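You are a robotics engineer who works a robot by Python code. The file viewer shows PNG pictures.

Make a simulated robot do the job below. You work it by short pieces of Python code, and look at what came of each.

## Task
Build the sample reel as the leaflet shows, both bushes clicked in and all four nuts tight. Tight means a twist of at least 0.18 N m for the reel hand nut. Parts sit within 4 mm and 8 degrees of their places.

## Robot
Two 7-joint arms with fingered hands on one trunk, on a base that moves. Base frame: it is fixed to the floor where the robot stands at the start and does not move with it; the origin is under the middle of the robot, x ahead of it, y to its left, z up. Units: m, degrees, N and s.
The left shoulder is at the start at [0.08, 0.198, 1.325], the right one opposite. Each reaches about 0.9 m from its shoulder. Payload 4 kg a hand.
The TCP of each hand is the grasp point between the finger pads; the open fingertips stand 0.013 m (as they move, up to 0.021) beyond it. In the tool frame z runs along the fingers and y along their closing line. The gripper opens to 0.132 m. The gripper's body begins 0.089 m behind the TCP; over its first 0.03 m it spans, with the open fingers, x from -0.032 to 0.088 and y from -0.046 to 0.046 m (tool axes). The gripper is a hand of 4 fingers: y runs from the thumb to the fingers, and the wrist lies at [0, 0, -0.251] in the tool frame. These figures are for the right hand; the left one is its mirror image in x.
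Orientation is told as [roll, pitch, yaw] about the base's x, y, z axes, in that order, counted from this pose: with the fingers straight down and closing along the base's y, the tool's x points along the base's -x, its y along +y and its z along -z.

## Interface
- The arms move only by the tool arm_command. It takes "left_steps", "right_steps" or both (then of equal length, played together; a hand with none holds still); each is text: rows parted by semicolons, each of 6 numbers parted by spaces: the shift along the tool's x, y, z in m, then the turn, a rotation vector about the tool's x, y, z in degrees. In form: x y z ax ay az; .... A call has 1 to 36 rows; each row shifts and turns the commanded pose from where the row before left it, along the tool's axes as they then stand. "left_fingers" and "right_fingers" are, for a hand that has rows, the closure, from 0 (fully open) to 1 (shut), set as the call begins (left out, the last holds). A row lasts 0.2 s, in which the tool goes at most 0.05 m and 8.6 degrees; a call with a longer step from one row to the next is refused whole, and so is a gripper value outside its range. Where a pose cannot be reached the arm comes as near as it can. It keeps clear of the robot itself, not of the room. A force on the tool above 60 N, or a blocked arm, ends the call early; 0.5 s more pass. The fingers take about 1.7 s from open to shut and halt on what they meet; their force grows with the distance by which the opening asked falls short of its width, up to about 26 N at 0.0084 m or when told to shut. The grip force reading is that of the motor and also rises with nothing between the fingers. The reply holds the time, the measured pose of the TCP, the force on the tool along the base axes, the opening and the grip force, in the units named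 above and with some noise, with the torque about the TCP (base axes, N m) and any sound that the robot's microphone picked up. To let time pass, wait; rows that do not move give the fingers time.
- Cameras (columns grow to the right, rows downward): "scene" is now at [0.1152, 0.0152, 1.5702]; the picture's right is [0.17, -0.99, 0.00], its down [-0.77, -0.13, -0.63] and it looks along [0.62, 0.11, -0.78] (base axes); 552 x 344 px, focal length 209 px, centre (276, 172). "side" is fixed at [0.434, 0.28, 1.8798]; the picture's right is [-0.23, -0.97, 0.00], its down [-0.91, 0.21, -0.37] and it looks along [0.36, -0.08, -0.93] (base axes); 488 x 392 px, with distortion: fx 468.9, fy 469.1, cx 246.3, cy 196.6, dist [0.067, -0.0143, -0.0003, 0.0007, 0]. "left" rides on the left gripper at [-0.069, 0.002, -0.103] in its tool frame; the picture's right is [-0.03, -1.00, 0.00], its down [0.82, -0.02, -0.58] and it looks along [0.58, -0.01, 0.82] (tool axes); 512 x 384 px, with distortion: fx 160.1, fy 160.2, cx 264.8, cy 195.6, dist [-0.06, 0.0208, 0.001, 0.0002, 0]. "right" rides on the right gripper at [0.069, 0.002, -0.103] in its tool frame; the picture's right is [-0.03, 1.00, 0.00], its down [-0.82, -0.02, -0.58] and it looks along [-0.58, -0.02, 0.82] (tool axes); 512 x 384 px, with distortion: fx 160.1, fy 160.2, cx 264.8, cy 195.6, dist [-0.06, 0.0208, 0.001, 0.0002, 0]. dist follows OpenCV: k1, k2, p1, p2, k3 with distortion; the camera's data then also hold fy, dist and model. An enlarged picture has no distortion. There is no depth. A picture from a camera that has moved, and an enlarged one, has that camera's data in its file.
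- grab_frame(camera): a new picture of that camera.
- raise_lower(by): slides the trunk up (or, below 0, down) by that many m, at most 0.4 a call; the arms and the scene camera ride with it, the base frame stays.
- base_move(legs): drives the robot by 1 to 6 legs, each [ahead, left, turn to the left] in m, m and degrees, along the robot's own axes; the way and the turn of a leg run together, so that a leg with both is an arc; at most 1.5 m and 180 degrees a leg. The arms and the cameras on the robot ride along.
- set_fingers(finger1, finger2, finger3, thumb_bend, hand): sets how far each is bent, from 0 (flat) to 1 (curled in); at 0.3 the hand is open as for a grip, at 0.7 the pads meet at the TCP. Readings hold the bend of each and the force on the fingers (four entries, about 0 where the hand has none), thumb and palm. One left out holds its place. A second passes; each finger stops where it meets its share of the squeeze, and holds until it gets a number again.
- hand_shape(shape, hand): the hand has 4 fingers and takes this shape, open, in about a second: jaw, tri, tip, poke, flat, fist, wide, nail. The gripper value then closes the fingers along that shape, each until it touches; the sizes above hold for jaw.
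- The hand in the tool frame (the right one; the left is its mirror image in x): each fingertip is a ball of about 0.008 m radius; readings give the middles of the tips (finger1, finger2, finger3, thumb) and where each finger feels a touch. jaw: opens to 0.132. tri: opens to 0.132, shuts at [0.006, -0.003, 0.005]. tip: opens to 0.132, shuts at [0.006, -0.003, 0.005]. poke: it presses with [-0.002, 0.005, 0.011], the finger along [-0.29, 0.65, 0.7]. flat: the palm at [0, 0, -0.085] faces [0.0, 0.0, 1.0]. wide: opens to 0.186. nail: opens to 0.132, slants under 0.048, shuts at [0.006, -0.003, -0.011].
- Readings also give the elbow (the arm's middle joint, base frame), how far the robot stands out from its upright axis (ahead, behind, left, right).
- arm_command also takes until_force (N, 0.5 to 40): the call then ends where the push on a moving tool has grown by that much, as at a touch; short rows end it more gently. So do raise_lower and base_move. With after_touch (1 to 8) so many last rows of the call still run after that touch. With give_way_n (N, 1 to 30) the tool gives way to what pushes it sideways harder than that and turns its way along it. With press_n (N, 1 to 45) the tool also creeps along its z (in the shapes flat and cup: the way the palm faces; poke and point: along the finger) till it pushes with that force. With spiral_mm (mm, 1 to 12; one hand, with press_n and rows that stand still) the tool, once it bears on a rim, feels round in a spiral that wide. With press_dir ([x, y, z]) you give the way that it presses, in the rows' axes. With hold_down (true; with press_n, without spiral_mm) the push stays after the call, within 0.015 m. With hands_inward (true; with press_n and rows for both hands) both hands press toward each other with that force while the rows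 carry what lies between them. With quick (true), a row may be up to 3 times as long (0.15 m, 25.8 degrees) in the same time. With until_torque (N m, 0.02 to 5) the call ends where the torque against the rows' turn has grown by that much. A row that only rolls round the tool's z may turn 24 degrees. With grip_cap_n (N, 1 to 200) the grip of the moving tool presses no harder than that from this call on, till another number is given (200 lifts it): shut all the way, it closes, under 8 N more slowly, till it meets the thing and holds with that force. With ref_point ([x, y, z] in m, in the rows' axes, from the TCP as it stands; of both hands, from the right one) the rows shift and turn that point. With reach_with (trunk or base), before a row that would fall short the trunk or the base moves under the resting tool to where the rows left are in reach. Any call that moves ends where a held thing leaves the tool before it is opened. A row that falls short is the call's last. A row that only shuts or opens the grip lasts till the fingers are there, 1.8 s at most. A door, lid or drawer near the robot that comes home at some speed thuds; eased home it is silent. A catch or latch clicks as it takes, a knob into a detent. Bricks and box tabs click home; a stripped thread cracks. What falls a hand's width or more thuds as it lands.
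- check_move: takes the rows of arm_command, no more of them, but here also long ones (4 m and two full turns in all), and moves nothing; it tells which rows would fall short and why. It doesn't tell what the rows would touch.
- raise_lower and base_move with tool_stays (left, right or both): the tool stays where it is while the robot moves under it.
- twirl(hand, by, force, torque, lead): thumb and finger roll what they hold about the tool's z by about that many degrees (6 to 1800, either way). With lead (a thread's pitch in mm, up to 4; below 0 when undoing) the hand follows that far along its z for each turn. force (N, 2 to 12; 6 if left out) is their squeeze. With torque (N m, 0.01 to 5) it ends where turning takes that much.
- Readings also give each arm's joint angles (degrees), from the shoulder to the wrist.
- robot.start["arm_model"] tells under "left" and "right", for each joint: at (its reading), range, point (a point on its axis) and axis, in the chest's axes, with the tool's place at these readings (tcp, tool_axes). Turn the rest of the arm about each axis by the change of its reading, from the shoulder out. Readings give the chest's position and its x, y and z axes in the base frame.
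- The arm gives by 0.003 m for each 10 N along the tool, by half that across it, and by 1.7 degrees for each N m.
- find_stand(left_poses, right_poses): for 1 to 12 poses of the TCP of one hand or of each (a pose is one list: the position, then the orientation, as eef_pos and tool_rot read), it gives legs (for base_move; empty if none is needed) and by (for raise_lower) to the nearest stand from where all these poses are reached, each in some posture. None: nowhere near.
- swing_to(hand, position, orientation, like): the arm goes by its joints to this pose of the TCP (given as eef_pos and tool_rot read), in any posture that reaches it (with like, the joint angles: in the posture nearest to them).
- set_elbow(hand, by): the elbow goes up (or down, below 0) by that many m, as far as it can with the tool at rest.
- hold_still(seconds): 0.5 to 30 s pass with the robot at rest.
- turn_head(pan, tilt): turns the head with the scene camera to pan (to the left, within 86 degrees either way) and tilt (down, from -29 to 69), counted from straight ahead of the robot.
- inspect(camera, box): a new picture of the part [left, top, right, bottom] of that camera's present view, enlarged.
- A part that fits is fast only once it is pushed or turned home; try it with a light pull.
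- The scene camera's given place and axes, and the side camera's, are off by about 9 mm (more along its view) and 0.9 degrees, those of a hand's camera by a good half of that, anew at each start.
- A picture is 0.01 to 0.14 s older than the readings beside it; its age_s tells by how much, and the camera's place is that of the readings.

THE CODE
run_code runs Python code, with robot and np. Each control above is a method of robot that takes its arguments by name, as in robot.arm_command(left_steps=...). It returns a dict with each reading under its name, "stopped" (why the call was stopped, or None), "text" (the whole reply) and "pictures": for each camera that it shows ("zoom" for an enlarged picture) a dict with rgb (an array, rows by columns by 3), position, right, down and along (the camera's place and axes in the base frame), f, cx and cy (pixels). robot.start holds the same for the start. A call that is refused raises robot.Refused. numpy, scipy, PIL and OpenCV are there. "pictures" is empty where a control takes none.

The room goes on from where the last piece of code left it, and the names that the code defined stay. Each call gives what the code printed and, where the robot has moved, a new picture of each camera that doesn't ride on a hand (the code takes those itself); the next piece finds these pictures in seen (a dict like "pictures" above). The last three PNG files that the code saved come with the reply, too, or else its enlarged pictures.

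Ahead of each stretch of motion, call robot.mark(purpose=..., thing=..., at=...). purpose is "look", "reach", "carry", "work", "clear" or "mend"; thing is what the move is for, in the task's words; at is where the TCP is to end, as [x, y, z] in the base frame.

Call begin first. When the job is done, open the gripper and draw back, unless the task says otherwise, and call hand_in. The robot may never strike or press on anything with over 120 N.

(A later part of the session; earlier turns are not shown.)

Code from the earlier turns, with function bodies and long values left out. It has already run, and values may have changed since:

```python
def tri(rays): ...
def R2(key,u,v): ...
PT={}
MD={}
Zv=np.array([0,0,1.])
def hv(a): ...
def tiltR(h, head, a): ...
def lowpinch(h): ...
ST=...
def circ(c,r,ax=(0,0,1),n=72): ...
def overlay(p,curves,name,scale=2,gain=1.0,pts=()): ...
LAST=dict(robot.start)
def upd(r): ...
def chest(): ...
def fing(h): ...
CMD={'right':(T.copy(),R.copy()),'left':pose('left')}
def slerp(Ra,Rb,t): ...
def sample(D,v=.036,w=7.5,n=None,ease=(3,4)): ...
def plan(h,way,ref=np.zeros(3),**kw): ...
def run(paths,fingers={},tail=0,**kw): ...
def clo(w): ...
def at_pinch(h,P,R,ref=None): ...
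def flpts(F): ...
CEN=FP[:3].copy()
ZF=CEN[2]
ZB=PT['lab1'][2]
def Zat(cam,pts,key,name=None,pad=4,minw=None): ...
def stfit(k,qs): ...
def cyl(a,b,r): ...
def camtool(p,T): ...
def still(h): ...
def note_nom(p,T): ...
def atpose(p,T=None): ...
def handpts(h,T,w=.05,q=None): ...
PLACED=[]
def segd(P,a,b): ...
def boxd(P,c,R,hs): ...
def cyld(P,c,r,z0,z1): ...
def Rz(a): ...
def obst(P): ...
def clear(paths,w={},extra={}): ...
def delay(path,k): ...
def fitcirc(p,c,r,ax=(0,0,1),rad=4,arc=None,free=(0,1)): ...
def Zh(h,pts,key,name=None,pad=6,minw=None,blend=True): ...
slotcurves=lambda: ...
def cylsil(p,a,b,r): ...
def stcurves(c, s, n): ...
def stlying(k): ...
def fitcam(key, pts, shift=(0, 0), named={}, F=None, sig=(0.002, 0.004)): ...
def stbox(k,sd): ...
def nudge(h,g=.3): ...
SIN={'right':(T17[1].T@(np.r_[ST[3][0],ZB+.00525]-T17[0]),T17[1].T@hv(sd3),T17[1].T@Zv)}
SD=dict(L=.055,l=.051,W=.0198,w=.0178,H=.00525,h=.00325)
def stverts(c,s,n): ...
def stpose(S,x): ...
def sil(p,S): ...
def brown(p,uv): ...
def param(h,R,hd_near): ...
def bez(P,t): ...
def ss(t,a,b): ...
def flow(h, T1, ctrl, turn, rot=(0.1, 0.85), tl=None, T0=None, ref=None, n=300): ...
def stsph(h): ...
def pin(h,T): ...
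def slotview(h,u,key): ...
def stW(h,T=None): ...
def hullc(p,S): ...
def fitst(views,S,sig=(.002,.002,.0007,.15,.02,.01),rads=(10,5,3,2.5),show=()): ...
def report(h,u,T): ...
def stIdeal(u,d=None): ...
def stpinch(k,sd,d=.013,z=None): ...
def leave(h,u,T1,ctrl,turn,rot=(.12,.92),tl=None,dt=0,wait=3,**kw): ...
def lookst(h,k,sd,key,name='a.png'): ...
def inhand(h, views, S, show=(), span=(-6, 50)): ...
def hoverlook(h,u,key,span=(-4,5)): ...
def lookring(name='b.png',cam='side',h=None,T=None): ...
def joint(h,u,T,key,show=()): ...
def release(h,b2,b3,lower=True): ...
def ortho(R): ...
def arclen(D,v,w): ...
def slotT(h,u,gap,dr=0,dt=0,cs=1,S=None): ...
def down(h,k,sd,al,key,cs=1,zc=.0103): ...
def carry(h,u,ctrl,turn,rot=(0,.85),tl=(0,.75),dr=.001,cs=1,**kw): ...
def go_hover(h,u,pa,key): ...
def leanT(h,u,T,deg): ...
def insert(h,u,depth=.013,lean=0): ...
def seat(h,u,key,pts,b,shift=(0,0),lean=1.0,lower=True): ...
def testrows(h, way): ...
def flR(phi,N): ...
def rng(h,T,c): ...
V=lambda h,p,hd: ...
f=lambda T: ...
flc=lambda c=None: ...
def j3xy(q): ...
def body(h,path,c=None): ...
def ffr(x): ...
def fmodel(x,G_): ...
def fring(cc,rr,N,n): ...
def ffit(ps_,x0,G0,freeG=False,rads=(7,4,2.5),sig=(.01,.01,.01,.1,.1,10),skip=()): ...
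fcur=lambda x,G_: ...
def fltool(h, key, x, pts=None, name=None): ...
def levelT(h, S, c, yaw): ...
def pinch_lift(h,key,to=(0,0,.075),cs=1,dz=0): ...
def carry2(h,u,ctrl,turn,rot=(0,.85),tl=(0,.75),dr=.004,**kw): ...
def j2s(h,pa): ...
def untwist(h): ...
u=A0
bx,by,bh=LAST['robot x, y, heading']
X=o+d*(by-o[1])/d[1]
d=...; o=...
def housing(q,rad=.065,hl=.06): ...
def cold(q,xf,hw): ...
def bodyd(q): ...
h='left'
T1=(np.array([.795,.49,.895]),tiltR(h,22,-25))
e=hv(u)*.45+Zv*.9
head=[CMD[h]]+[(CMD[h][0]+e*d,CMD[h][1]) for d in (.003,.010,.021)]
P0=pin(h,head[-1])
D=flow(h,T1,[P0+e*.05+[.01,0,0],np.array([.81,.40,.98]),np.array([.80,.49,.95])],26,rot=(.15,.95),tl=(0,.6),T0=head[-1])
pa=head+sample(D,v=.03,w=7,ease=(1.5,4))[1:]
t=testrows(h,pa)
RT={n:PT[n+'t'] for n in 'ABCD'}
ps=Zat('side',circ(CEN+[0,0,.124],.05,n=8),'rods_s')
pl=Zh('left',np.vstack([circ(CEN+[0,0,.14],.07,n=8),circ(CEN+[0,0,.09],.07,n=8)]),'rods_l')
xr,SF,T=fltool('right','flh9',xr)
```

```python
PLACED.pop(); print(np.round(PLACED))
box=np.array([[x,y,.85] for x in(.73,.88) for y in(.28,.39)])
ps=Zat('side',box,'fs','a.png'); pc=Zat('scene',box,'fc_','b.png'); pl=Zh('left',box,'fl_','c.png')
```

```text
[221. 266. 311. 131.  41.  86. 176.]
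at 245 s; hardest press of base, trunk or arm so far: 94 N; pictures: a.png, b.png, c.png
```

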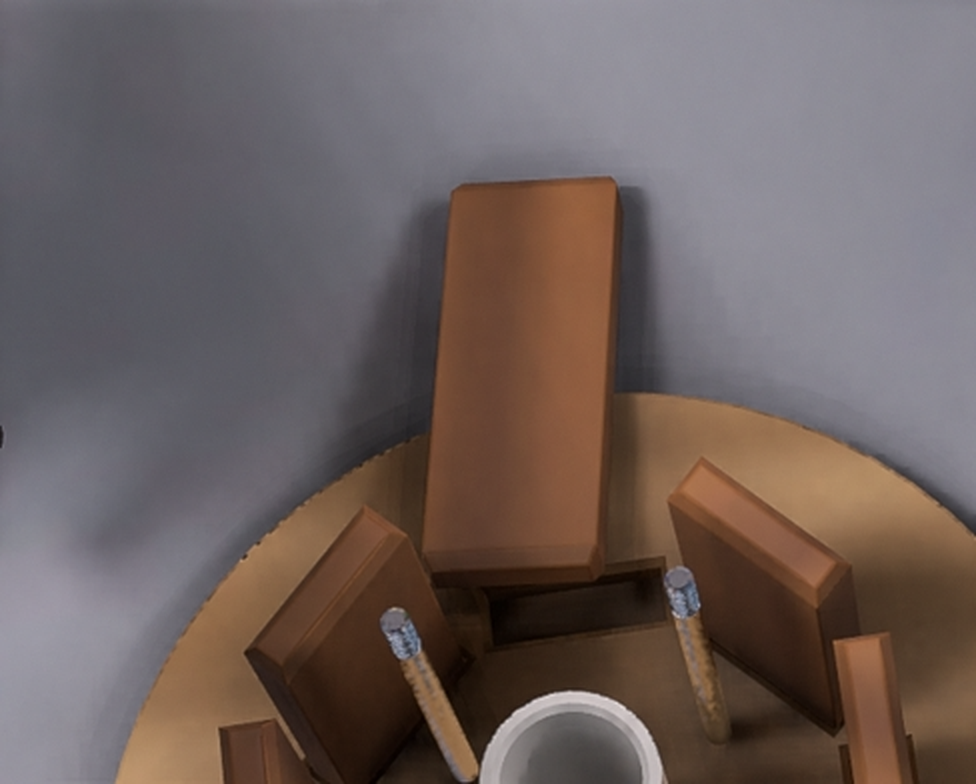

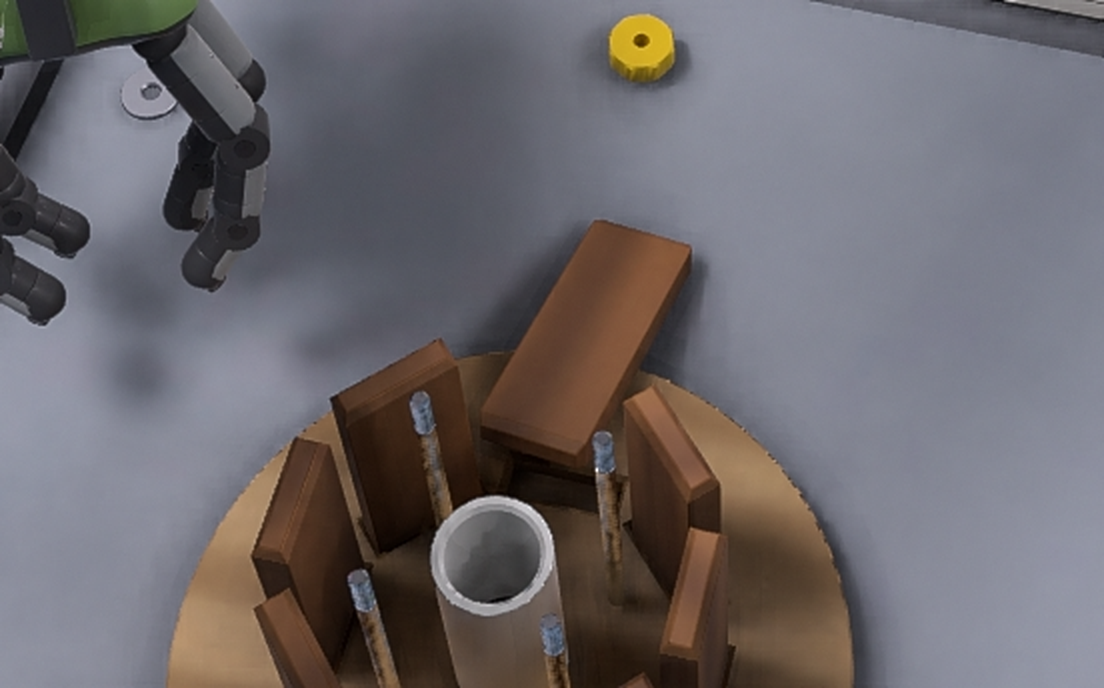

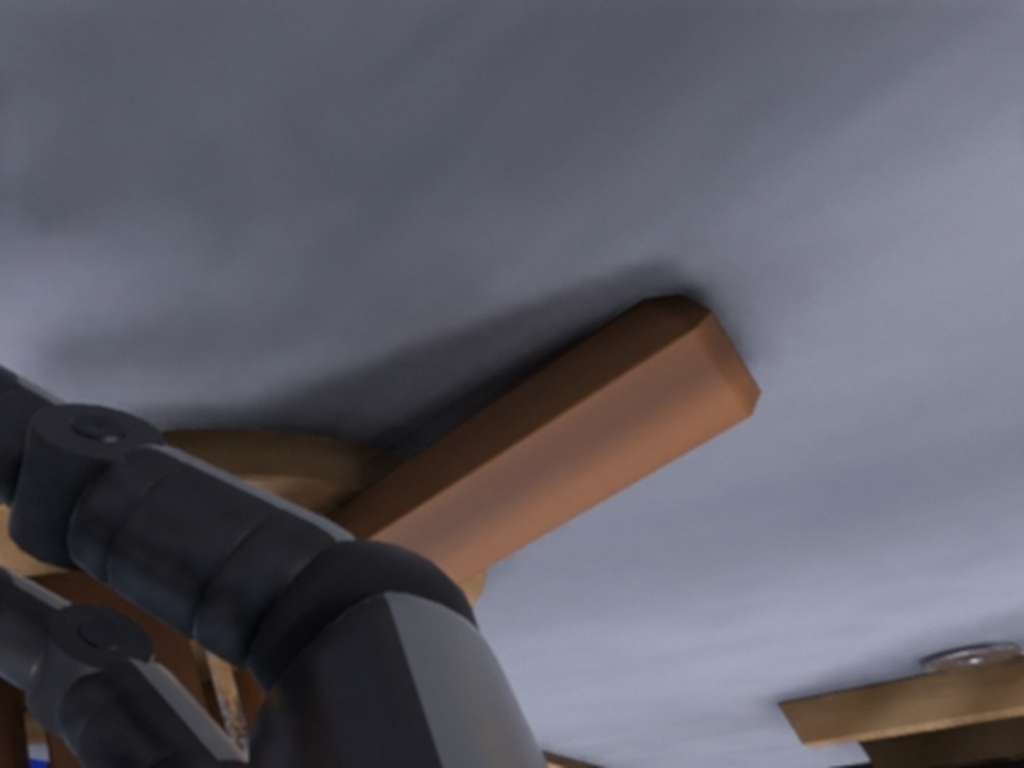

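```python
A_=tri([R2('fs',452,192),R2('fc_',594,223)])[0]; B_=tri([R2('fs',616,183),R2('fc_',691,247)])[0]; C_=tri([R2('fs',423,550),R2('fc_',482,412)])[0]; D_=tri([R2('fs',600,545),R2('fc_',586,438)])[0]
print(A_,B_,C_,D_)
s=(A_+B_-C_-D_); s/=np.linalg.norm(s); t_=(A_+C_-B_-D_); t_-=s*(t_@s); t_/=np.linalg.norm(t_); n=np.cross(s,t_); n*=np.sign(n[2])
SX=fitst([ps,pc,pl],((A_+B_+C_+D_)/4-n*.0055,s,n),sig=(.004,.004,.004,.1,.1,.1),rads=(6,4,3,2.5),show=['a.png','b.png','c.png']); print(SX)
c,s,n=SX; sd=np.degrees(np.arctan2(s[1],s[0])); print('sd',sd,'pitch',np.degrees(np.arcsin(s[2])),'roll',np.degrees(np.arcsin(np.cross(n,s)[2])))
tubeD=lambda P_:cyld(P_,CEN,.0175,ZF,.937)
for d in (.026,.04,.05):
    for tl_ in (10,15,20,25,30):
        T_=at_pinch(h,c-s*(.055-d)+n*.003,tiltR(h,sd,tl_)); P_,r_=handpts(h,T_,.05); D0=obst(P_); D0['tube']=tubeD(P_)
        print(d,tl_,{k_:(round((D0[k_]-r_).min()*1e3),int((D0[k_]-r_).argmin())) for k_ in('rods','staves','base','tube')},rng(h,T_,chest()))
```

```text
[0.8559 0.3345 0.8421] [0.8453 0.2953 0.8533] [0.7607 0.3542 0.8694] [0.7462 0.3137 0.8924]
fit shift s,t,n mm [ 3.4529  3.9411 -5.3193] pitch,yaw,roll deg [-2.2316 -1.1732 15.2452] pts [150, 98, 90] rms 0.61
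(array([0.8024, 0.325 , 0.8537]), array([ 0.9404, -0.1966, -0.2777]), array([0.287 , 0.0203, 0.9577]))
sd -11.806245964291126 pitch -16.121371968955767 roll -4.329460578014811
0.026 10 {'rods': (24, 28), 'staves': (-1, 12), 'base': (7, 0), 'tube': (46, 13)} j1=-7 j2[-27,12] m65 d0.483
0.026 15 {'rods': (14, 28), 'staves': (-6, 11), 'base': (7, 0), 'tube': (37, 13)} j1=-7 j2[-33,6] m67 d0.468
0.026 20 {'rods': (3, 28), 'staves': (-11, 11), 'base': (7, 0), 'tube': (29, 13)} j1=-6 j2[-40,8] m69 d0.455
0.026 25 {'rods': (-8, 28), 'staves': (-14, 11), 'base': (7, 0), 'tube': (21, 13)} j1=-6 j2[-45,-3] m73 d0.444
0.026 30 {'rods': (-19, 28), 'staves': (-15, 6), 'base': (7, 0), 'tube': (13, 13)} j1=-6 j2[-50,0] m76 d0.436
0.04 10 {'rods': (35, 29), 'staves': (10, 13), 'base': (4, 7), 'tube': (57, 13)} j1=-7 j2[-22,15] m65 d0.496
0.04 15 {'rods': (25, 28), 'staves': (4, 13), 'base': (4, 7), 'tube': (49, 13)} j1=-7 j2[-28,12] m68 d0.481
0.04 20 {'rods': (14, 28), 'staves': (-1, 13), 'base': (4, 7), 'tube': (40, 29)} j1=-7 j2[-36,14] m71 d0.467
0.04 25 {'rods': (3, 28), 'staves': (-6, 13), 'base': (4, 7), 'tube': (30, 29)} j1=-6 j2[-40,4] m73 d0.456
0.04 30 {'rods': (-8, 28), 'staves': (-9, 12), 'base': (4, 7), 'tube': (20, 29)} j1=-6 j2[-46,4] m76 d0.448
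0.05 10 {'rods': (43, 29), 'staves': (18, 13), 'base': (1, 7), 'tube': (66, 13)} j1=-7 j2[-18,23] m65 d0.505
0.05 15 {'rods': (33, 29), 'staves': (11, 13), 'base': (1, 7), 'tube': (57, 29)} j1=-7 j2[-26,9] m68 d0.490
0.05 20 {'rods': (23, 28), 'staves': (5, 13), 'base': (1, 7), 'tube': (46, 29)} j1=-7 j2[-32,8] m71 d0.476
0.05 25 {'rods': (12, 28), 'staves': (-1, 28), 'base': (1, 7), 'tube': (36, 29)} j1=-6 j2[-38,8] m74 d0.465
0.05 30 {'rods': (1, 28), 'staves': (-8, 28), 'base': (1, 7), 'tube': (25, 29)} j1=-6 j2[-42,-3] m76 d0.457
at 245 s; hardest press of base, trunk or arm so far: 94 N; pictures: a.png, b.png, c.png
```

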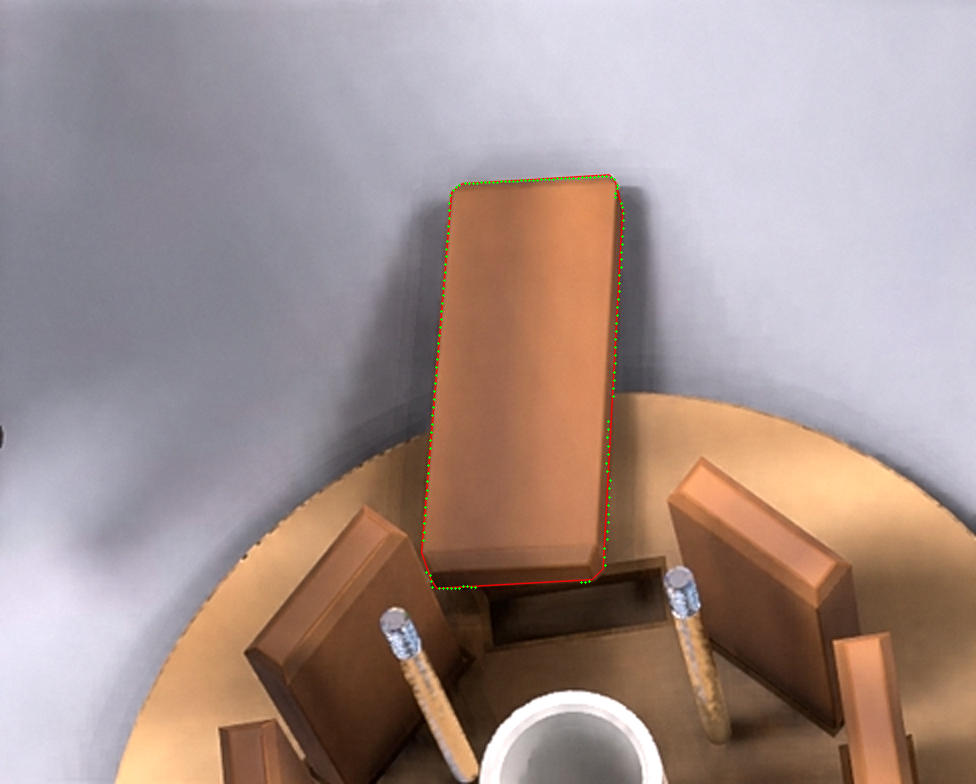

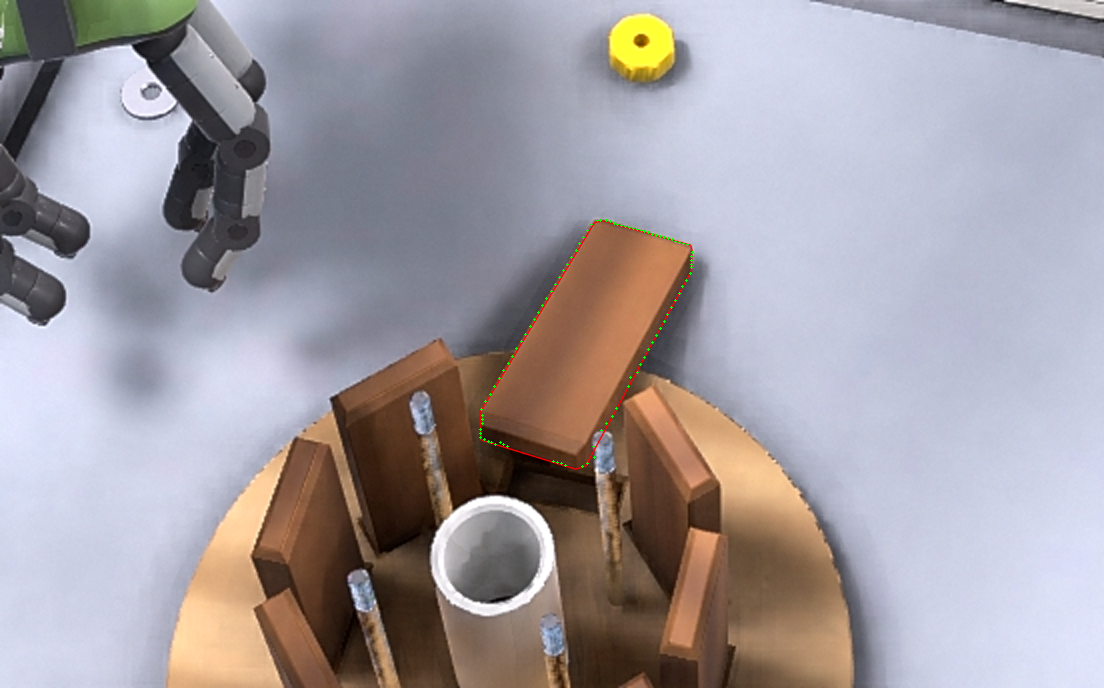

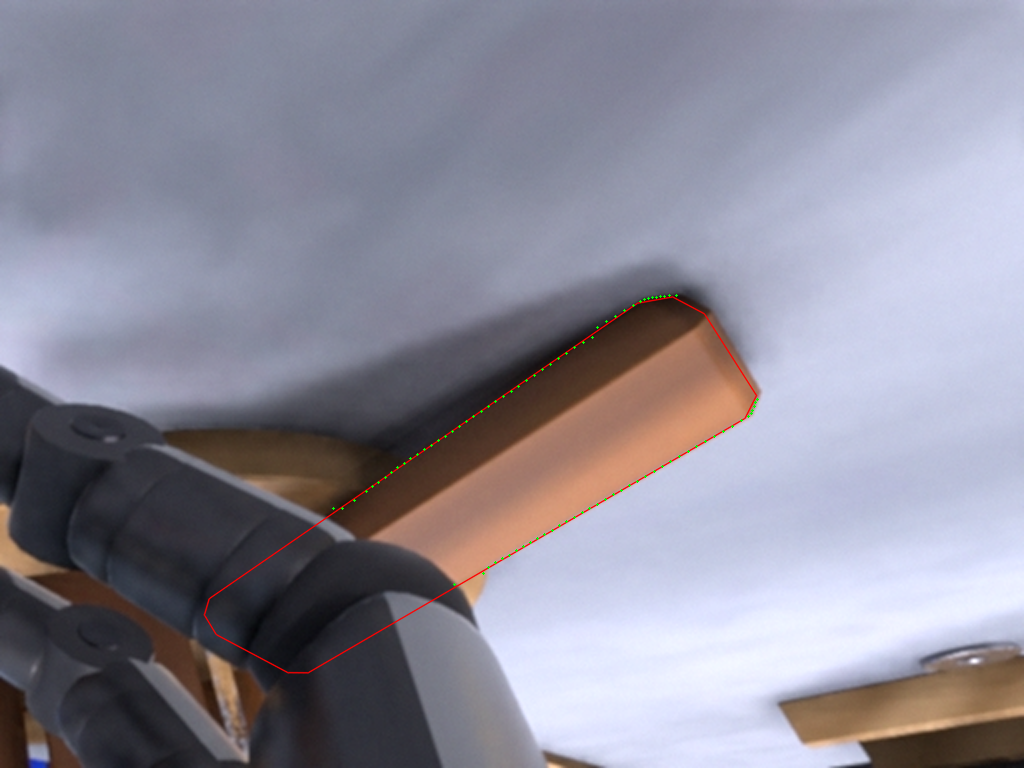

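```python
h='left'; SXd=.042
Rk=tiltR(h,sd,10); Tk=at_pinch(h,c-s*(.055-SXd)+n*.003,Rk); T1=(Tk[0]+[.008,0,.035],Rk)
D=flow(h,T1,[np.array([.82,.44,.93]),np.array([.83,.33,.94])],sd-22,rot=(0,.9))
pa=sample(D,v=.028,w=7,ease=(2,3.5)); clear({h:pa+[Tk]},{h:.052}); body(h,pa+[Tk]); t=testrows(h,pa+[Tk]); print(t)
if t.startswith('every'):
    robot.mark(purpose='mend',thing='stave',at=pa[-1][0].tolist())
    r=run({h:pa},{h:clo(.052)}); nudge(h)
    pl=Zh(h,stverts(*SX),'fl_',pad=8); pc=Zat('scene',box,'fc_')
    SX=fitst([pl],SX,sig=(.003,.003,.001,.01,.03,.05),rads=(8,5,3,2.5),show=['a.png']); print(SX); c,s,n=SX
```

```text
left wrist range [  25. -129.  109.] [ 49. -82. 143.] end [ -7. -21.  80.  20.  25. -82. 109.]
clear mm {('l', 'board'): (19, 12, 0), ('l', 'rods'): (37, 12, 29), ('l', 'base'): (3, 12, 7), ('l', 'bin'): (26, 0, 15), ('l', 'staves'): (11, 12, 13)} rows 12
left upper arm margin mm: likely [170. 171. 170. 158. 145. 126. 112.  96.  76.  66.  57.  57.  61.] worst [170. 171. 166. 154. 141. 122. 107.  83.  59.  41.  36.  36.  36.]
every row is in reach
left t 248.5 pos [0.817, 0.3265, 0.9046] rot [0.0, -9.8, -11.8] F [-0.1, -0.2, 0.5] M [-0.01, 0.03, 0.0] w 0.0521 gf 0.1 q [-6.8, -10.7, 48.9, 60.3, 35.1, -107.5, 119.6] stopped: None
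   err mm [1.4972 2.3246 1.3255] deg [0.0409 0.1958 0.0062] rows 11
TEXT: ["left joints allow a turn about the tool's z of: [290.0, -50.0]", 'hardest press of base, trunk or arm so far: 94 N', 'stops so far: 3']
fit shift s,t,n mm [ 0.1276 -0.009  -2.35  ] pitch,yaw,roll deg [-2.4124  0.0366  1.8102] pts [242] rms 0.45
(array([0.8025, 0.3251, 0.8531]), array([ 0.9516, -0.1956, -0.2371]), array([ 0.2413, -0.0024,  0.9704]))
at 248 s; hardest press of base, trunk or arm so far: 94 N; pictures: scene, side, a.png
```

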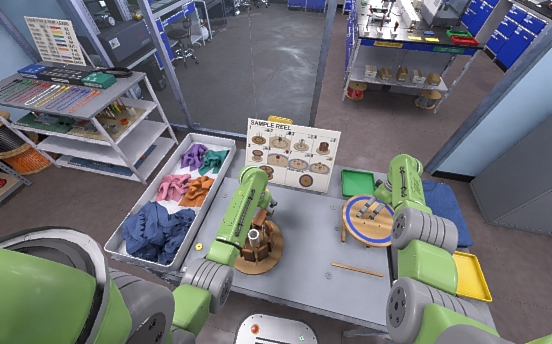

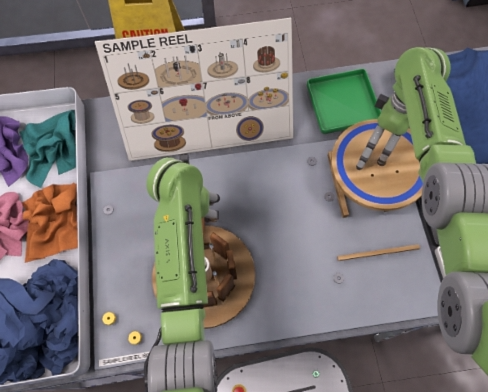

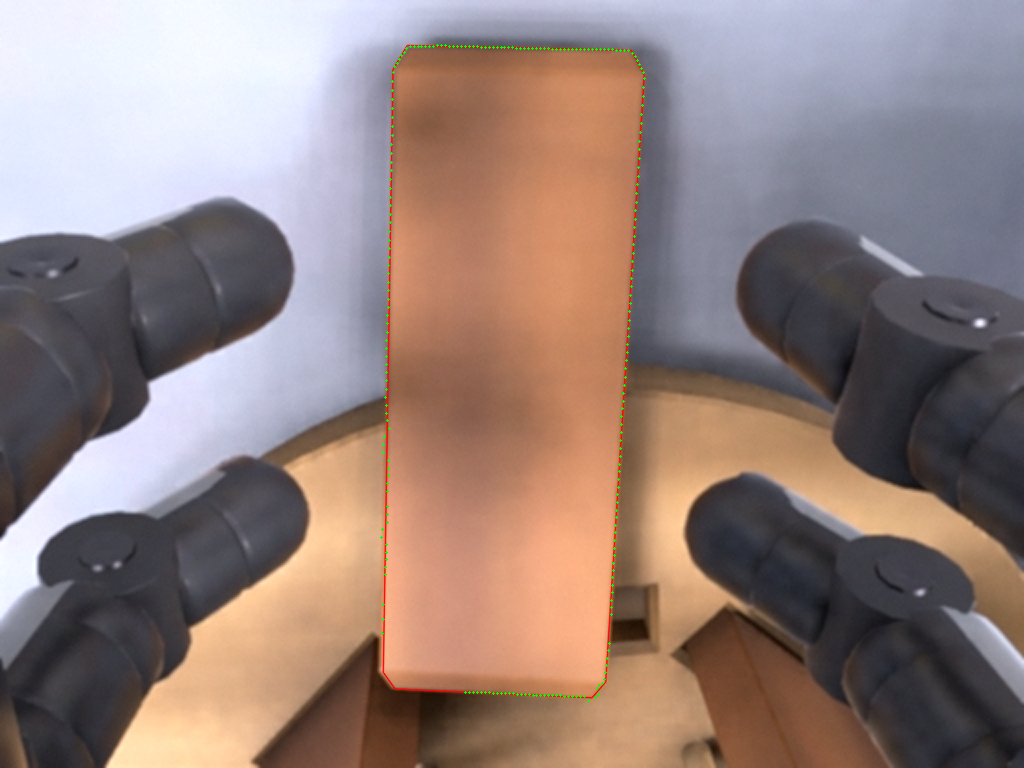

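```python
sd=np.degrees(np.arctan2(s[1],s[0])); s=hv(sd)*np.cos(np.radians(15))-Zv*np.sin(np.radians(15)); n=hv(sd)*np.sin(np.radians(15))+Zv*np.cos(np.radians(15)); c=np.r_[c[:2],.8528]
Rk=tiltR(h,sd,11.5); Tk=at_pinch(h,c-s*.013+n*.004,Rk)
pa=plan(h,[(Tk[0]+[.002,0,.014],Rk),Tk],v=.011,ease=(2,3))
robot.mark(purpose='mend',thing='stave',at=pa[-1][0].tolist())
r=run({h:pa}); nudge(h)
pl=Zh(h,stverts(c,s,n),'fl_',pad=8); S3=fitst([pl],(c,s,n),sig=(.003,.003,.0005,.003,.03,.003),show=['b.png']); T=pl['T']
SIN[h]=(T[1].T@(S3[0]-T[0]),T[1].T@S3[1],T[1].T@S3[2]); c_,s_,n_=SIN[h]; print(SIN[h],'pinch vs stave',(lowpinch(h)-c_)@s_,(lowpinch(h)-c_)@n_)
if abs(c_[1])<.004 and np.linalg.norm(LAST[h+'_contact_force'])<8:
    T0=CMD[h]; dy=(c_-s_*.013)[1]; d=T0[1][:,1]*dy; SIN[h]=(c_-[0,dy,0],s_,n_)
    r=run({h:[T0,(T0[0]+d,T0[1])]},{h:clo(.026)},tail=8,grip_cap_n=20); fing(h)
    P0=CMD[h][0]; pa=[(P0+hv(sd)*a+Zv*b,T0[1]) for a,b in((0,0),(.002,.002),(.007,.007),(.015,.015),(.025,.022),(.033,.026))]
    robot.mark(purpose='mend',thing='stave',at=pa[-1][0].tolist())
    r=run({h:pa}); fing(h); nudge(h)
    V=stverts(*SIN[h]); p=atpose(Zat(h,CMD[h][0]+V@CMD[h][1].T,'fl2',pad=12)); SIN[h]=inhand(h,[p],SIN[h],['a.png'],span=(-6,10)); print('alpha',np.degrees(np.arcsin(SIN[h][1][2])),SIN[h])
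    lookring('c.png',cam='scene')
```

```text
left t 249.9 pos [0.8083, 0.3233, 0.8688] rot [0.2, -11.7, -11.3] F [0.0, 0.2, 0.1] M [0.0, 0.03, 0.0] w 0.0521 gf 0.0 q [-7.3, -12.2, 44.9, 61.2, 30.7, -98.6, 116.3] stopped: None
   err mm [ 0.8212 -0.7293  0.2834] deg [ 0.1523 -0.2349  0.3529] rows 6
TEXT: ["left joints allow a turn about the tool's z of: [290.0, -60.0]", 'hardest press of base, trunk or arm so far: 94 N', 'stops so far: 3']
fit shift s,t,n mm [-0.6377  0.2278 -1.0372] pitch,yaw,roll deg [-0.5683 -0.1999 -0.1151] pts [233] rms 0.69
(array([0.0093, 0.0001, 0.0145]), array([-0.8983, -0.0085,  0.4394]), array([-0.4394,  0.0033, -0.8983])) pinch vs stave -0.012007924933247415 0.0047378065130063395
left t 253.0 pos [0.8082, 0.3233, 0.8688] rot [0.2, -11.7, -11.3] F [1.1, 0.5, 0.6] M [0.01, 0.0, 0.03] w 0.0266 gf 0.1 q [-7.3, -12.3, 44.9, 61.2, 30.8, -98.6, 116.3] stopped: None
   err mm [ 0.4427 -0.6681  0.1982] deg [ 0.1066 -0.1644  0.2471] rows 9
TEXT: ["left joints allow a turn about the tool's z of: [290.0, -60.0]", 'hardest press of base, trunk or arm so far: 94 N', 'stops so far: 3']
left tips [[-0.0182, 0.0211, 0.0049], [0.018, 0.0252, 0.0064], [0.0183, -0.0256, 0.0064], [-0.018, -0.0207, 0.0054]] ff [0.0, 11.4, 11.4, 0.0, 0.0, 0.0] bend [0.62, 0.59, 0.59, 0.62] [('left_touch', [None, [0.0185, 0.0197, 0.0056], [0.0184, -0.0189, 0.0062], None])]
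left t 254.5 pos [0.8397, 0.3172, 0.8943] rot [0.2, -11.6, -11.3] F [0.0, 0.6, -2.1] M [-0.04, 0.01, 0.02] w 0.0266 gf 0.0 q [-7.5, -6.1, 45.6, 56.6, 32.1, -101.8, 118.1] stopped: None
   err mm [-0.3818 -0.1253 -0.3018] deg [ 0.1264 -0.0664  0.2469] rows 5
TEXT: ["left joints allow a turn about the tool's z of: [290.0, -50.0]", 'hardest press of base, trunk or arm so far: 94 N', 'stops so far: 3']
left tips [[-0.0182, 0.0211, 0.0049], [0.018, 0.0252, 0.0064], [0.0183, -0.0256, 0.0064], [-0.018, -0.0207, 0.0054]] ff [0.0, 16.5, 16.5, 0.1, 0.1, 0.0] bend [0.62, 0.6, 0.59, 0.62] [('left_touch', [None, [0.017, 0.0197, 0.0059], [0.0192, -0.0198, 0.0058], None])]
droop (np.float64(0.25), np.float64(-1.5))
fit shift s,t,n mm [ 0.3678 -1.4317 -1.3027] pitch,yaw,roll deg [-0.1681  1.0648 -0.8495] pts [220] rms 0.55
alpha 24.405886057963947 (array([ 0.0089, -0.0008,  0.0148]), array([-0.9106,  0.0102,  0.4132]), array([-0.413 ,  0.0183, -0.9106]))
at 255 s; hardest press of base, trunk or arm so far: 94 N; pictures: scene, side, b.png, a.png, c.png
```

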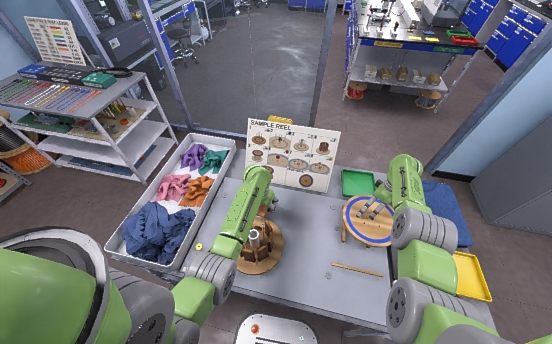

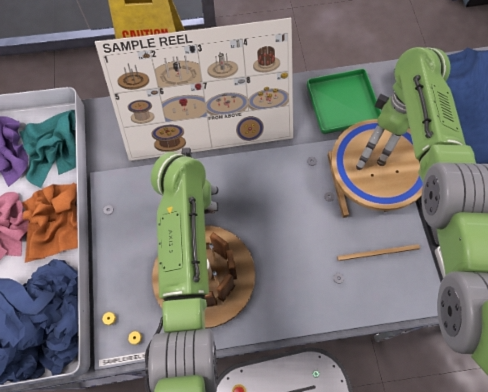

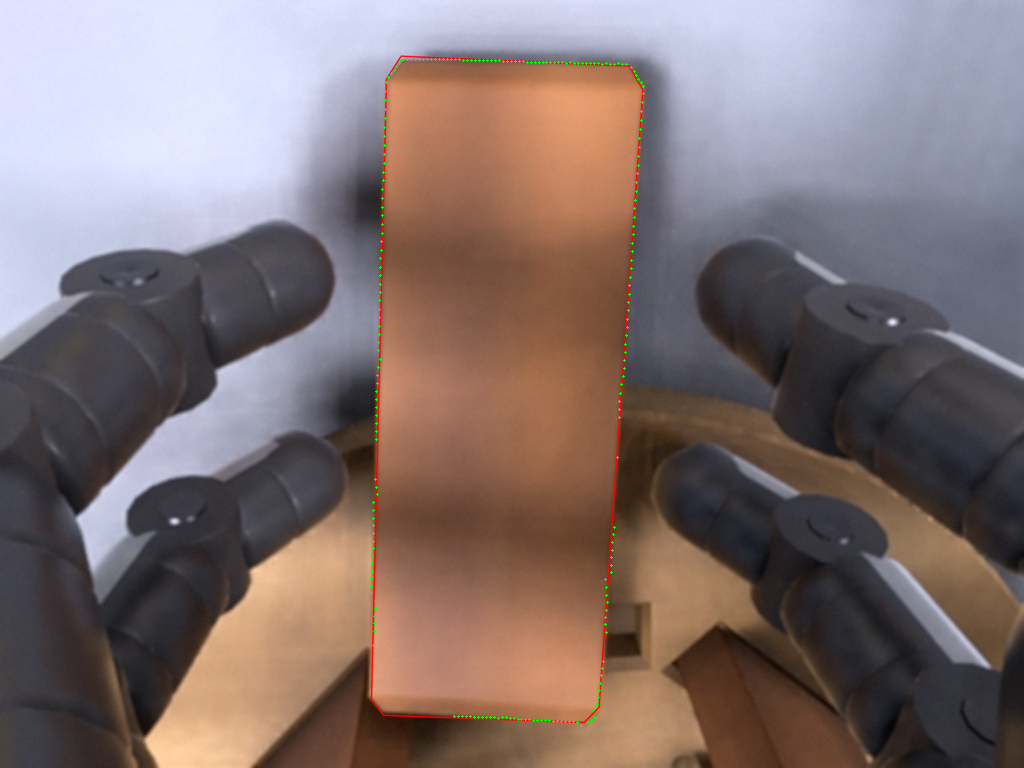

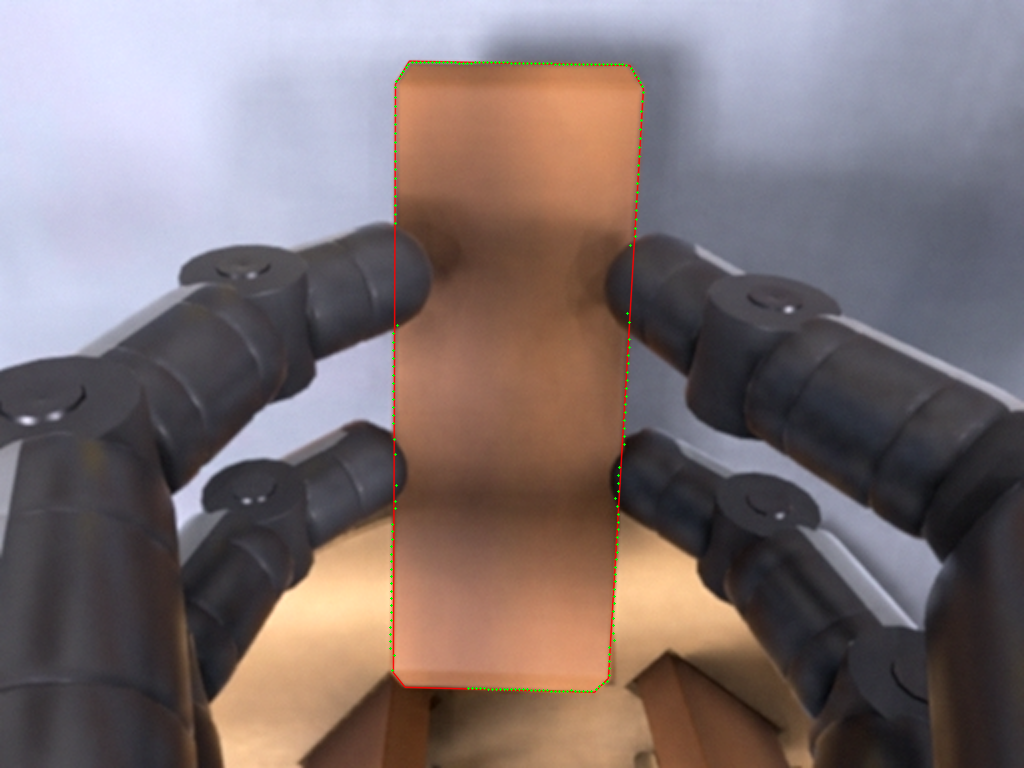

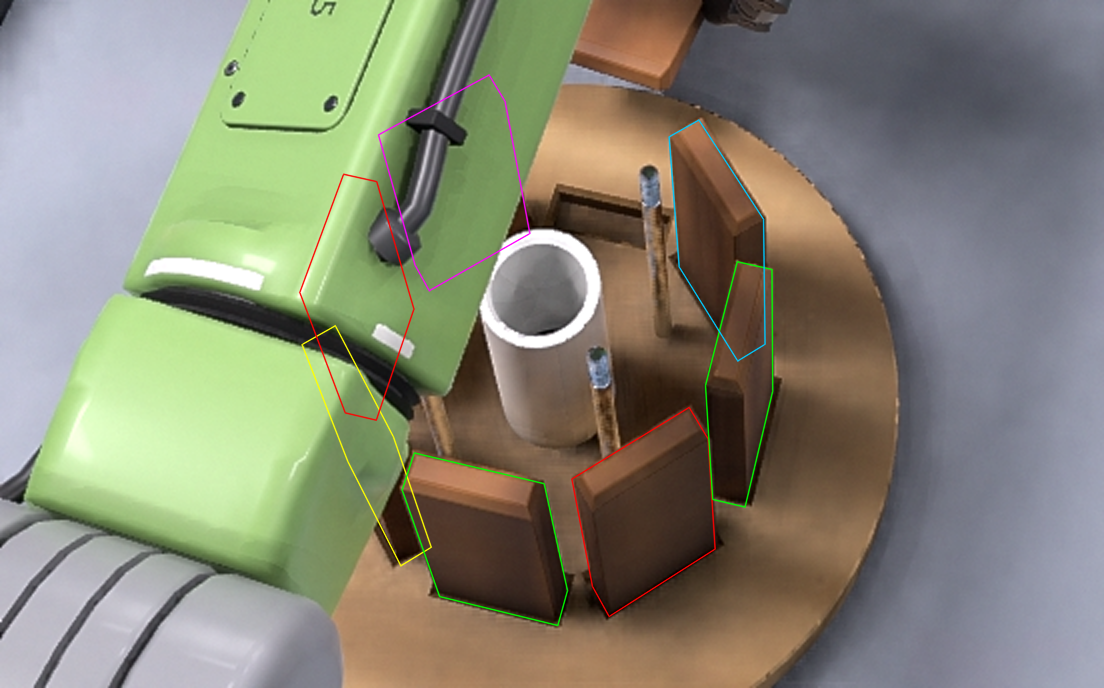

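```python
untwist(h); c_,s_,n_=SIN[h]; sd=-55; cw=np.array([.858,.378,ZB+.0055])
Rl=np.array([hv(sd),Zv,np.cross(hv(sd),Zv)]).T@np.array([s_,n_,np.cross(s_,n_)]); Tl=(cw-Rl@c_,ortho(Rl))
T1=(Tl[0]+[0,0,.004],Tl[1])
D=flow(h,T1,[pin(h,CMD[h])+[.02,.02,.005],pin(h,T1)+[0,0,.035]],sd+11.4,rot=(0,.8))
pa=sample(D,v=.022,w=7,ease=(2,3.5))+[(Tl[0]+[0,0,z_],Tl[1]) for z_ in (.002,.0005)]
Tn=at_pinch(h,cw-.041*hv(sd)+[0,0,.005],tiltR(h,sd,56))
clear({h:pa+[Tn]},{h:.052},{h:stsph(h)}); body(h,pa+[Tn]); t=testrows(h,pa+[Tn]); print(t,rng(h,Tn,chest()))
if t.startswith('every'):
    robot.mark(purpose='mend',thing='stave',at=pa[-1][0].tolist())
    r=run({h:pa}); fing(h); nudge(h)
    ST[7]=(tuple(cw[:2]),sd); p=lookst(h,7,sd,'s7x','a.png')
```

```text
left wrist range [  32. -102.   13.] [ 85. -89. 118.] end [ 29.  -1.  38.  34.  85. -89.  13.]
clear mm {('l', 'board'): (-20, 14, 41), ('l', 'base'): (1, 14, 8), ('l', 'bin'): (38, 14, 31), ('l', 'cloth'): (11, 14, 32), ('l', 'staves'): (35, 8, 10)} rows 14
left upper arm margin mm: likely [74. 75. 80. 82. 85. 89. 88. 91. 95. 94. 96. 94. 94. 94. 83.] worst [53. 53. 54. 56. 59. 60. 60. 67. 75. 81. 81. 86. 86. 86. 78.]
every row is in reach j1=29 j2[-3,23] m79 d0.577
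left t 257.4 pos [0.8597, 0.3763, 0.8558] rot [-0.1, -24.4, -55.6] F [-0.8, -0.3, -0.3] M [0.01, -0.02, -0.04] w 0.0266 gf 0.0 q [10.5, 3.0, 32.6, 51.8, 50.7, -93.1, 48.9] stopped: None
   err mm [-0.0954 -0.5385  0.5978] deg [-0.0455  0.0792 -0.0577] rows 13
TEXT: ["left joints allow a turn about the tool's z of: [220.0, -130.0]", 'hardest press of base, trunk or arm so far: 94 N', 'stops so far: 3']
left tips [[-0.0182, 0.0211, 0.0049], [0.0173, 0.0238, 0.006], [0.0183, -0.0256, 0.0064], [-0.018, -0.0207, 0.0054]] ff [0.1, 22.8, 22.6, 0.0, 0.1, 0.1] bend [0.62, 0.6, 0.6, 0.62] [('left_touch', [None, [0.0176, 0.0201, 0.0057], [0.019, -0.0202, 0.007], None])]
fit shift s,t,n mm [0.0683 0.0017 0.8194] pitch,yaw,roll deg [-0.6998 -0.1959 -0.7899] pts [242] rms 0.61
((np.float64(0.8579066279770422), np.float64(0.3777957893443254)), np.float64(-55.19112946618202))
at 257 s; hardest press of base, trunk or arm so far: 94 N; pictures: scene, side, a.png
```

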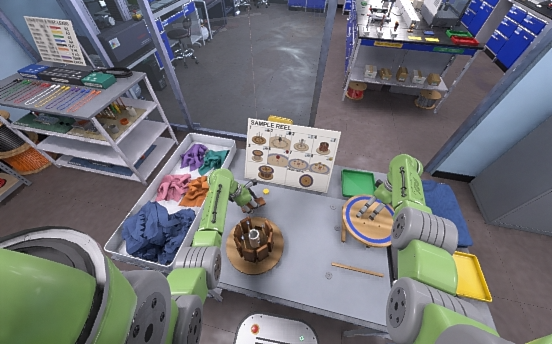

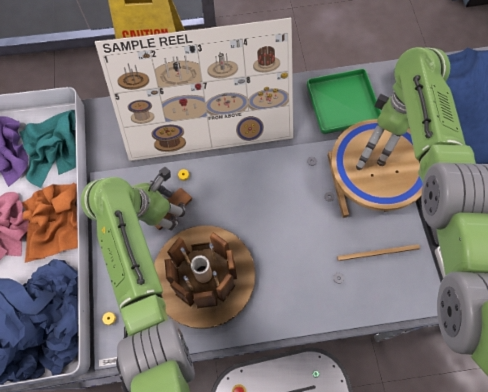

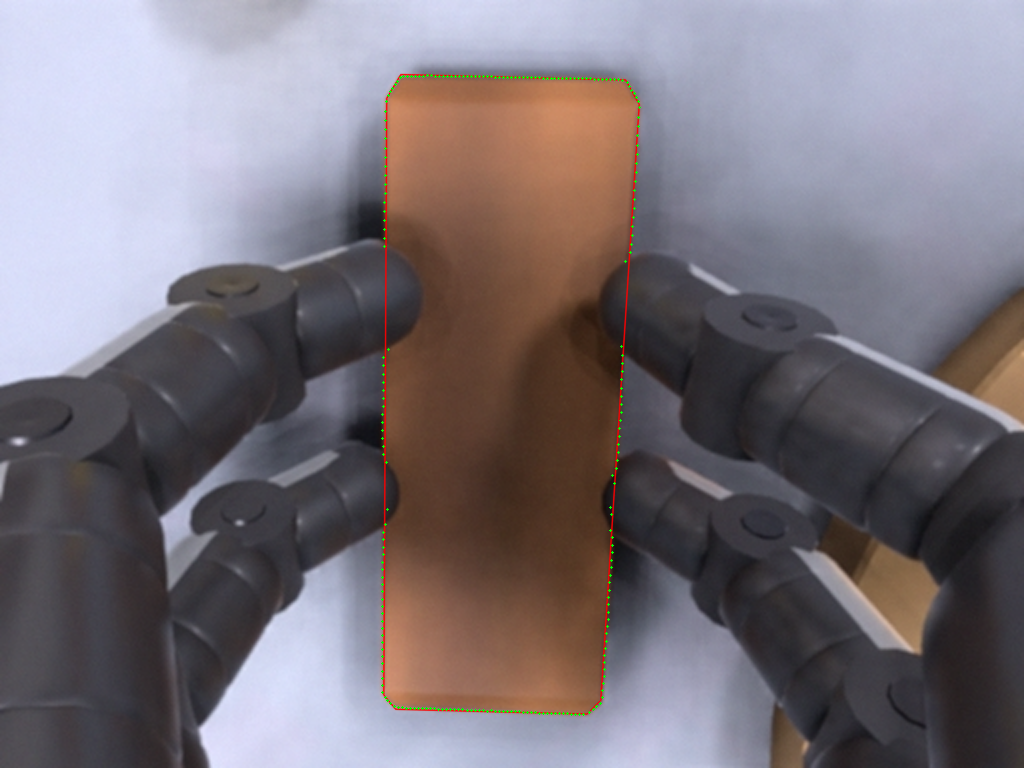

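```python
sd=-47; cw=np.array([.875,.385,ZB+.0055]); al=54
Rl=np.array([hv(sd),Zv,np.cross(hv(sd),Zv)]).T@np.array([s_,n_,np.cross(s_,n_)]); Tl=(cw-Rl@c_,ortho(Rl)); T0=CMD[h]
pa=[T0]+[(T0[0]+(Tl[0]-T0[0])*a+[0,0,b],slerp(T0[1],Tl[1],a)) for a,b in((.2,.0008),(.6,.0015),(.92,.001),(1,-.0003))]
Tn=at_pinch(h,cw-.041*hv(sd)+[0,0,.0048],tiltR(h,sd,al)); clear({h:[Tn,Tn]},{h:.052}); print(rng(h,Tn,chest())); body(h,[Tn,(Tn[0]+[0,0,.03],Tn[1])])
robot.mark(purpose='mend',thing='stave',at=pa[-1][0].tolist())
r=run({h:pa}); r=upd(robot.set_fingers(hand=h,finger2=.55,finger3=.55)); fing(h); nudge(h)
ST[7]=(tuple(cw[:2]),sd); p=lookst(h,7,sd,'s7x','b.png'); sd=ST[7][1]
Tn=at_pinch(h,stpinch(7,sd,.014,ZB+.0105),tiltR(h,sd,al))
D=flow(h,Tn,[pin(h,CMD[h])+[0,0,.008],pin(h,Tn)+[0,0,.008]],0,rot=(0,1)); pa=sample(D,v=.012,w=7,ease=(1.5,2.5)); t=testrows(h,pa); print(t)
if t.startswith('every'):
    robot.mark(purpose='mend',thing='stave',at=pa[-1][0].tolist())
    r=run({h:pa},{h:clo(.053)}); nudge(h); old=np.array(ST[7][0])
    p=lookst(h,7,sd,'s7d','b.png'); T=p['T']; sd=ST[7][1]
    SIN[h]=(T[1].T@(np.r_[ST[7][0],ZB+SD['H']]-T[0]),T[1].T@hv(sd),T[1].T@Zv); print(SIN[h])
    if np.linalg.norm(old-ST[7][0])<.004: pinch_lift(h,'s7l',to=(.012,-.01,.055))
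xr,SF,T=fltool('right','flh9',xr)
```

```text
left wrist range [ 80. -82.  22.] [ 80. -82.  22.] end [ 27.  -3.  28.  52.  80. -82.  22.]
clear mm {('l', 'board'): (1, 0, 0), ('l', 'base'): (12, 0, 8), ('l', 'bin'): (48, 0, 32), ('l', 'cloth'): (30, 0, 32), ('l', 'staves'): (45, 0, 10)} rows 1
j1=27 j2[-9,9] m84 d0.563
left upper arm margin mm: likely [82. 74.] worst [66. 53.]
left t 258.5 pos [0.8756, 0.3842, 0.8551] rot [-0.2, -24.4, -47.6] F [-1.7, -0.7, 3.4] M [0.02, 0.11, -0.01] w 0.0267 gf 0.0 q [10.3, 4.6, 31.9, 50.5, 47.4, -88.8, 54.9] stopped: None
   err mm [-1.3396  0.1003  0.6978] deg [-0.1175  0.1394 -0.099 ] rows 4
TEXT: ["left joints allow a turn about the tool's z of: [230.0, -120.0]", 'hardest press of base, trunk or arm so far: 94 N', 'stops so far: 3']
left tips [[-0.0182, 0.0211, 0.0049], [0.0179, 0.0389, 0.0057], [0.0182, -0.0372, 0.0065], [-0.018, -0.0207, 0.0054]] ff [0.0, 1.9, 1.9, 0.0, 0.1, 0.0] bend [0.62, 0.51, 0.52, 0.62] [('left_touch', [None, [0.0227, 0.0399, 0.015], [0.0225, -0.0382, 0.0149], None])]
fit shift s,t,n mm [-1.2555  1.3288 -1.383 ] pitch,yaw,roll deg [-0.8899 -0.4664 -0.0341] pts [247] rms 0.55
((np.float64(0.8749017058400466), np.float64(0.38654891088456406)), np.float64(-47.466212941805054))
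every row is in reach
left t 262.0 pos [0.8513, 0.4121, 0.8599] rot [-0.3, -54.1, -47.4] F [-0.3, -0.1, 1.9] M [0.01, 0.03, -0.04] w 0.0528 gf 0.1 q [27.5, -0.7, 24.8, 53.0, 80.3, -83.3, 21.9] stopped: None
   err mm [-0.3025  0.1546 -0.1432] deg [-0.1928  0.0621 -0.1766] rows 7
TEXT: ["left joints allow a turn about the tool's z of: [190.0, -160.0]", 'hardest press of base, trunk or arm so far: 94 N', 'stops so far: 3']
fit shift s,t,n mm [0.7852 0.4505 1.5677] pitch,yaw,roll deg [ 1.0295 -0.1375 -0.0276] pts [278] rms 0.31
((np.float64(0.8756354886436649), np.float64(0.3862634654689346)), np.float64(-47.603949162500896))
(array([-0.0027,  0.0005,  0.0418]), array([-0.5865,  0.0004,  0.8099]), array([-0.8099, -0.0024, -0.5865]))
left t 264.9 pos [0.8514, 0.4119, 0.8602] rot [-0.1, -54.0, -47.5] F [0.6, 1.3, 3.3] M [0.04, -0.02, -0.01] w 0.0276 gf 0.0 q [27.3, -0.9, 24.9, 53.2, 80.1, -83.1, 22.1] stopped: None
   err mm [-0.1118 -0.0918  0.1998] deg [ 0.0181  0.0247 -0.0617] rows 9
TEXT: ["left joints allow a turn about the tool's z of: [190.0, -160.0]", 'hardest press of base, trunk or arm so far: 94 N', 'stops so far: 3']
left tips [[-0.0191, 0.0212, 0.0052], [0.0173, 0.0254, 0.0063], [0.0184, -0.0251, 0.0061], [-0.0179, -0.0211, 0.0042]] ff [0.0, 12.0, 10.9, 0.0, 0.1, 0.0] bend [0.62, 0.59, 0.59, 0.62] [('left_touch', [None, [0.0186, 0.0214, 0.0075], [0.0183, -0.0213, 0.0065], None])]
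left t 266.6 pos [0.864, 0.401, 0.9142] rot [-0.2, -54.0, -47.4] F [-0.2, -0.8, 0.1] M [0.03, 0.03, 0.0] w 0.028 gf 0.0 q [25.3, -5.7, 32.5, 59.7, 79.3, -87.9, 33.3] stopped: None
   err mm [ 0.4882 -0.9918 -0.8002] deg [-0.0217  0.0679 -0.0426] rows 6
TEXT: ["left joints allow a turn about the tool's z of: [210.0, -150.0]", 'hardest press of base, trunk or arm so far: 94 N', 'stops so far: 3']
left tips [[-0.0191, 0.0212, 0.0052], [0.0182, 0.0243, 0.0066], [0.0184, -0.0251, 0.0061], [-0.0179, -0.0211, 0.0042]] ff [0.0, 17.3, 17.2, 0.0, 0.0, 0.1] bend [0.62, 0.6, 0.59, 0.62] [('left_touch', [None, [0.0177, 0.0206, 0.0068], [0.0183, -0.0199, 0.0064], None])]
droop (np.float64(0.25), np.float64(3.0))
fit shift s,t,n mm [-0.1009 -1.3551  1.3922] pitch,yaw,roll deg [ 1.0299  0.3428 -0.1951] pts [254] rms 0.37
alpha 58.11587762455148
ffit [ 0.8413 -0.1242  0.8997 -0.0086  0.0073 -4.036 ] G [103.56  87.93   9.94   3.48  40.91] n 218 med 0.12
flange in tool: c mm [18.191  59.2205  3.0358] N [ 0.0064  0.0287 -0.9996] yaw -129.35724597646814
at 267 s; hardest press of base, trunk or arm so far: 94 N; pictures: scene, side, b.png, a.png
```

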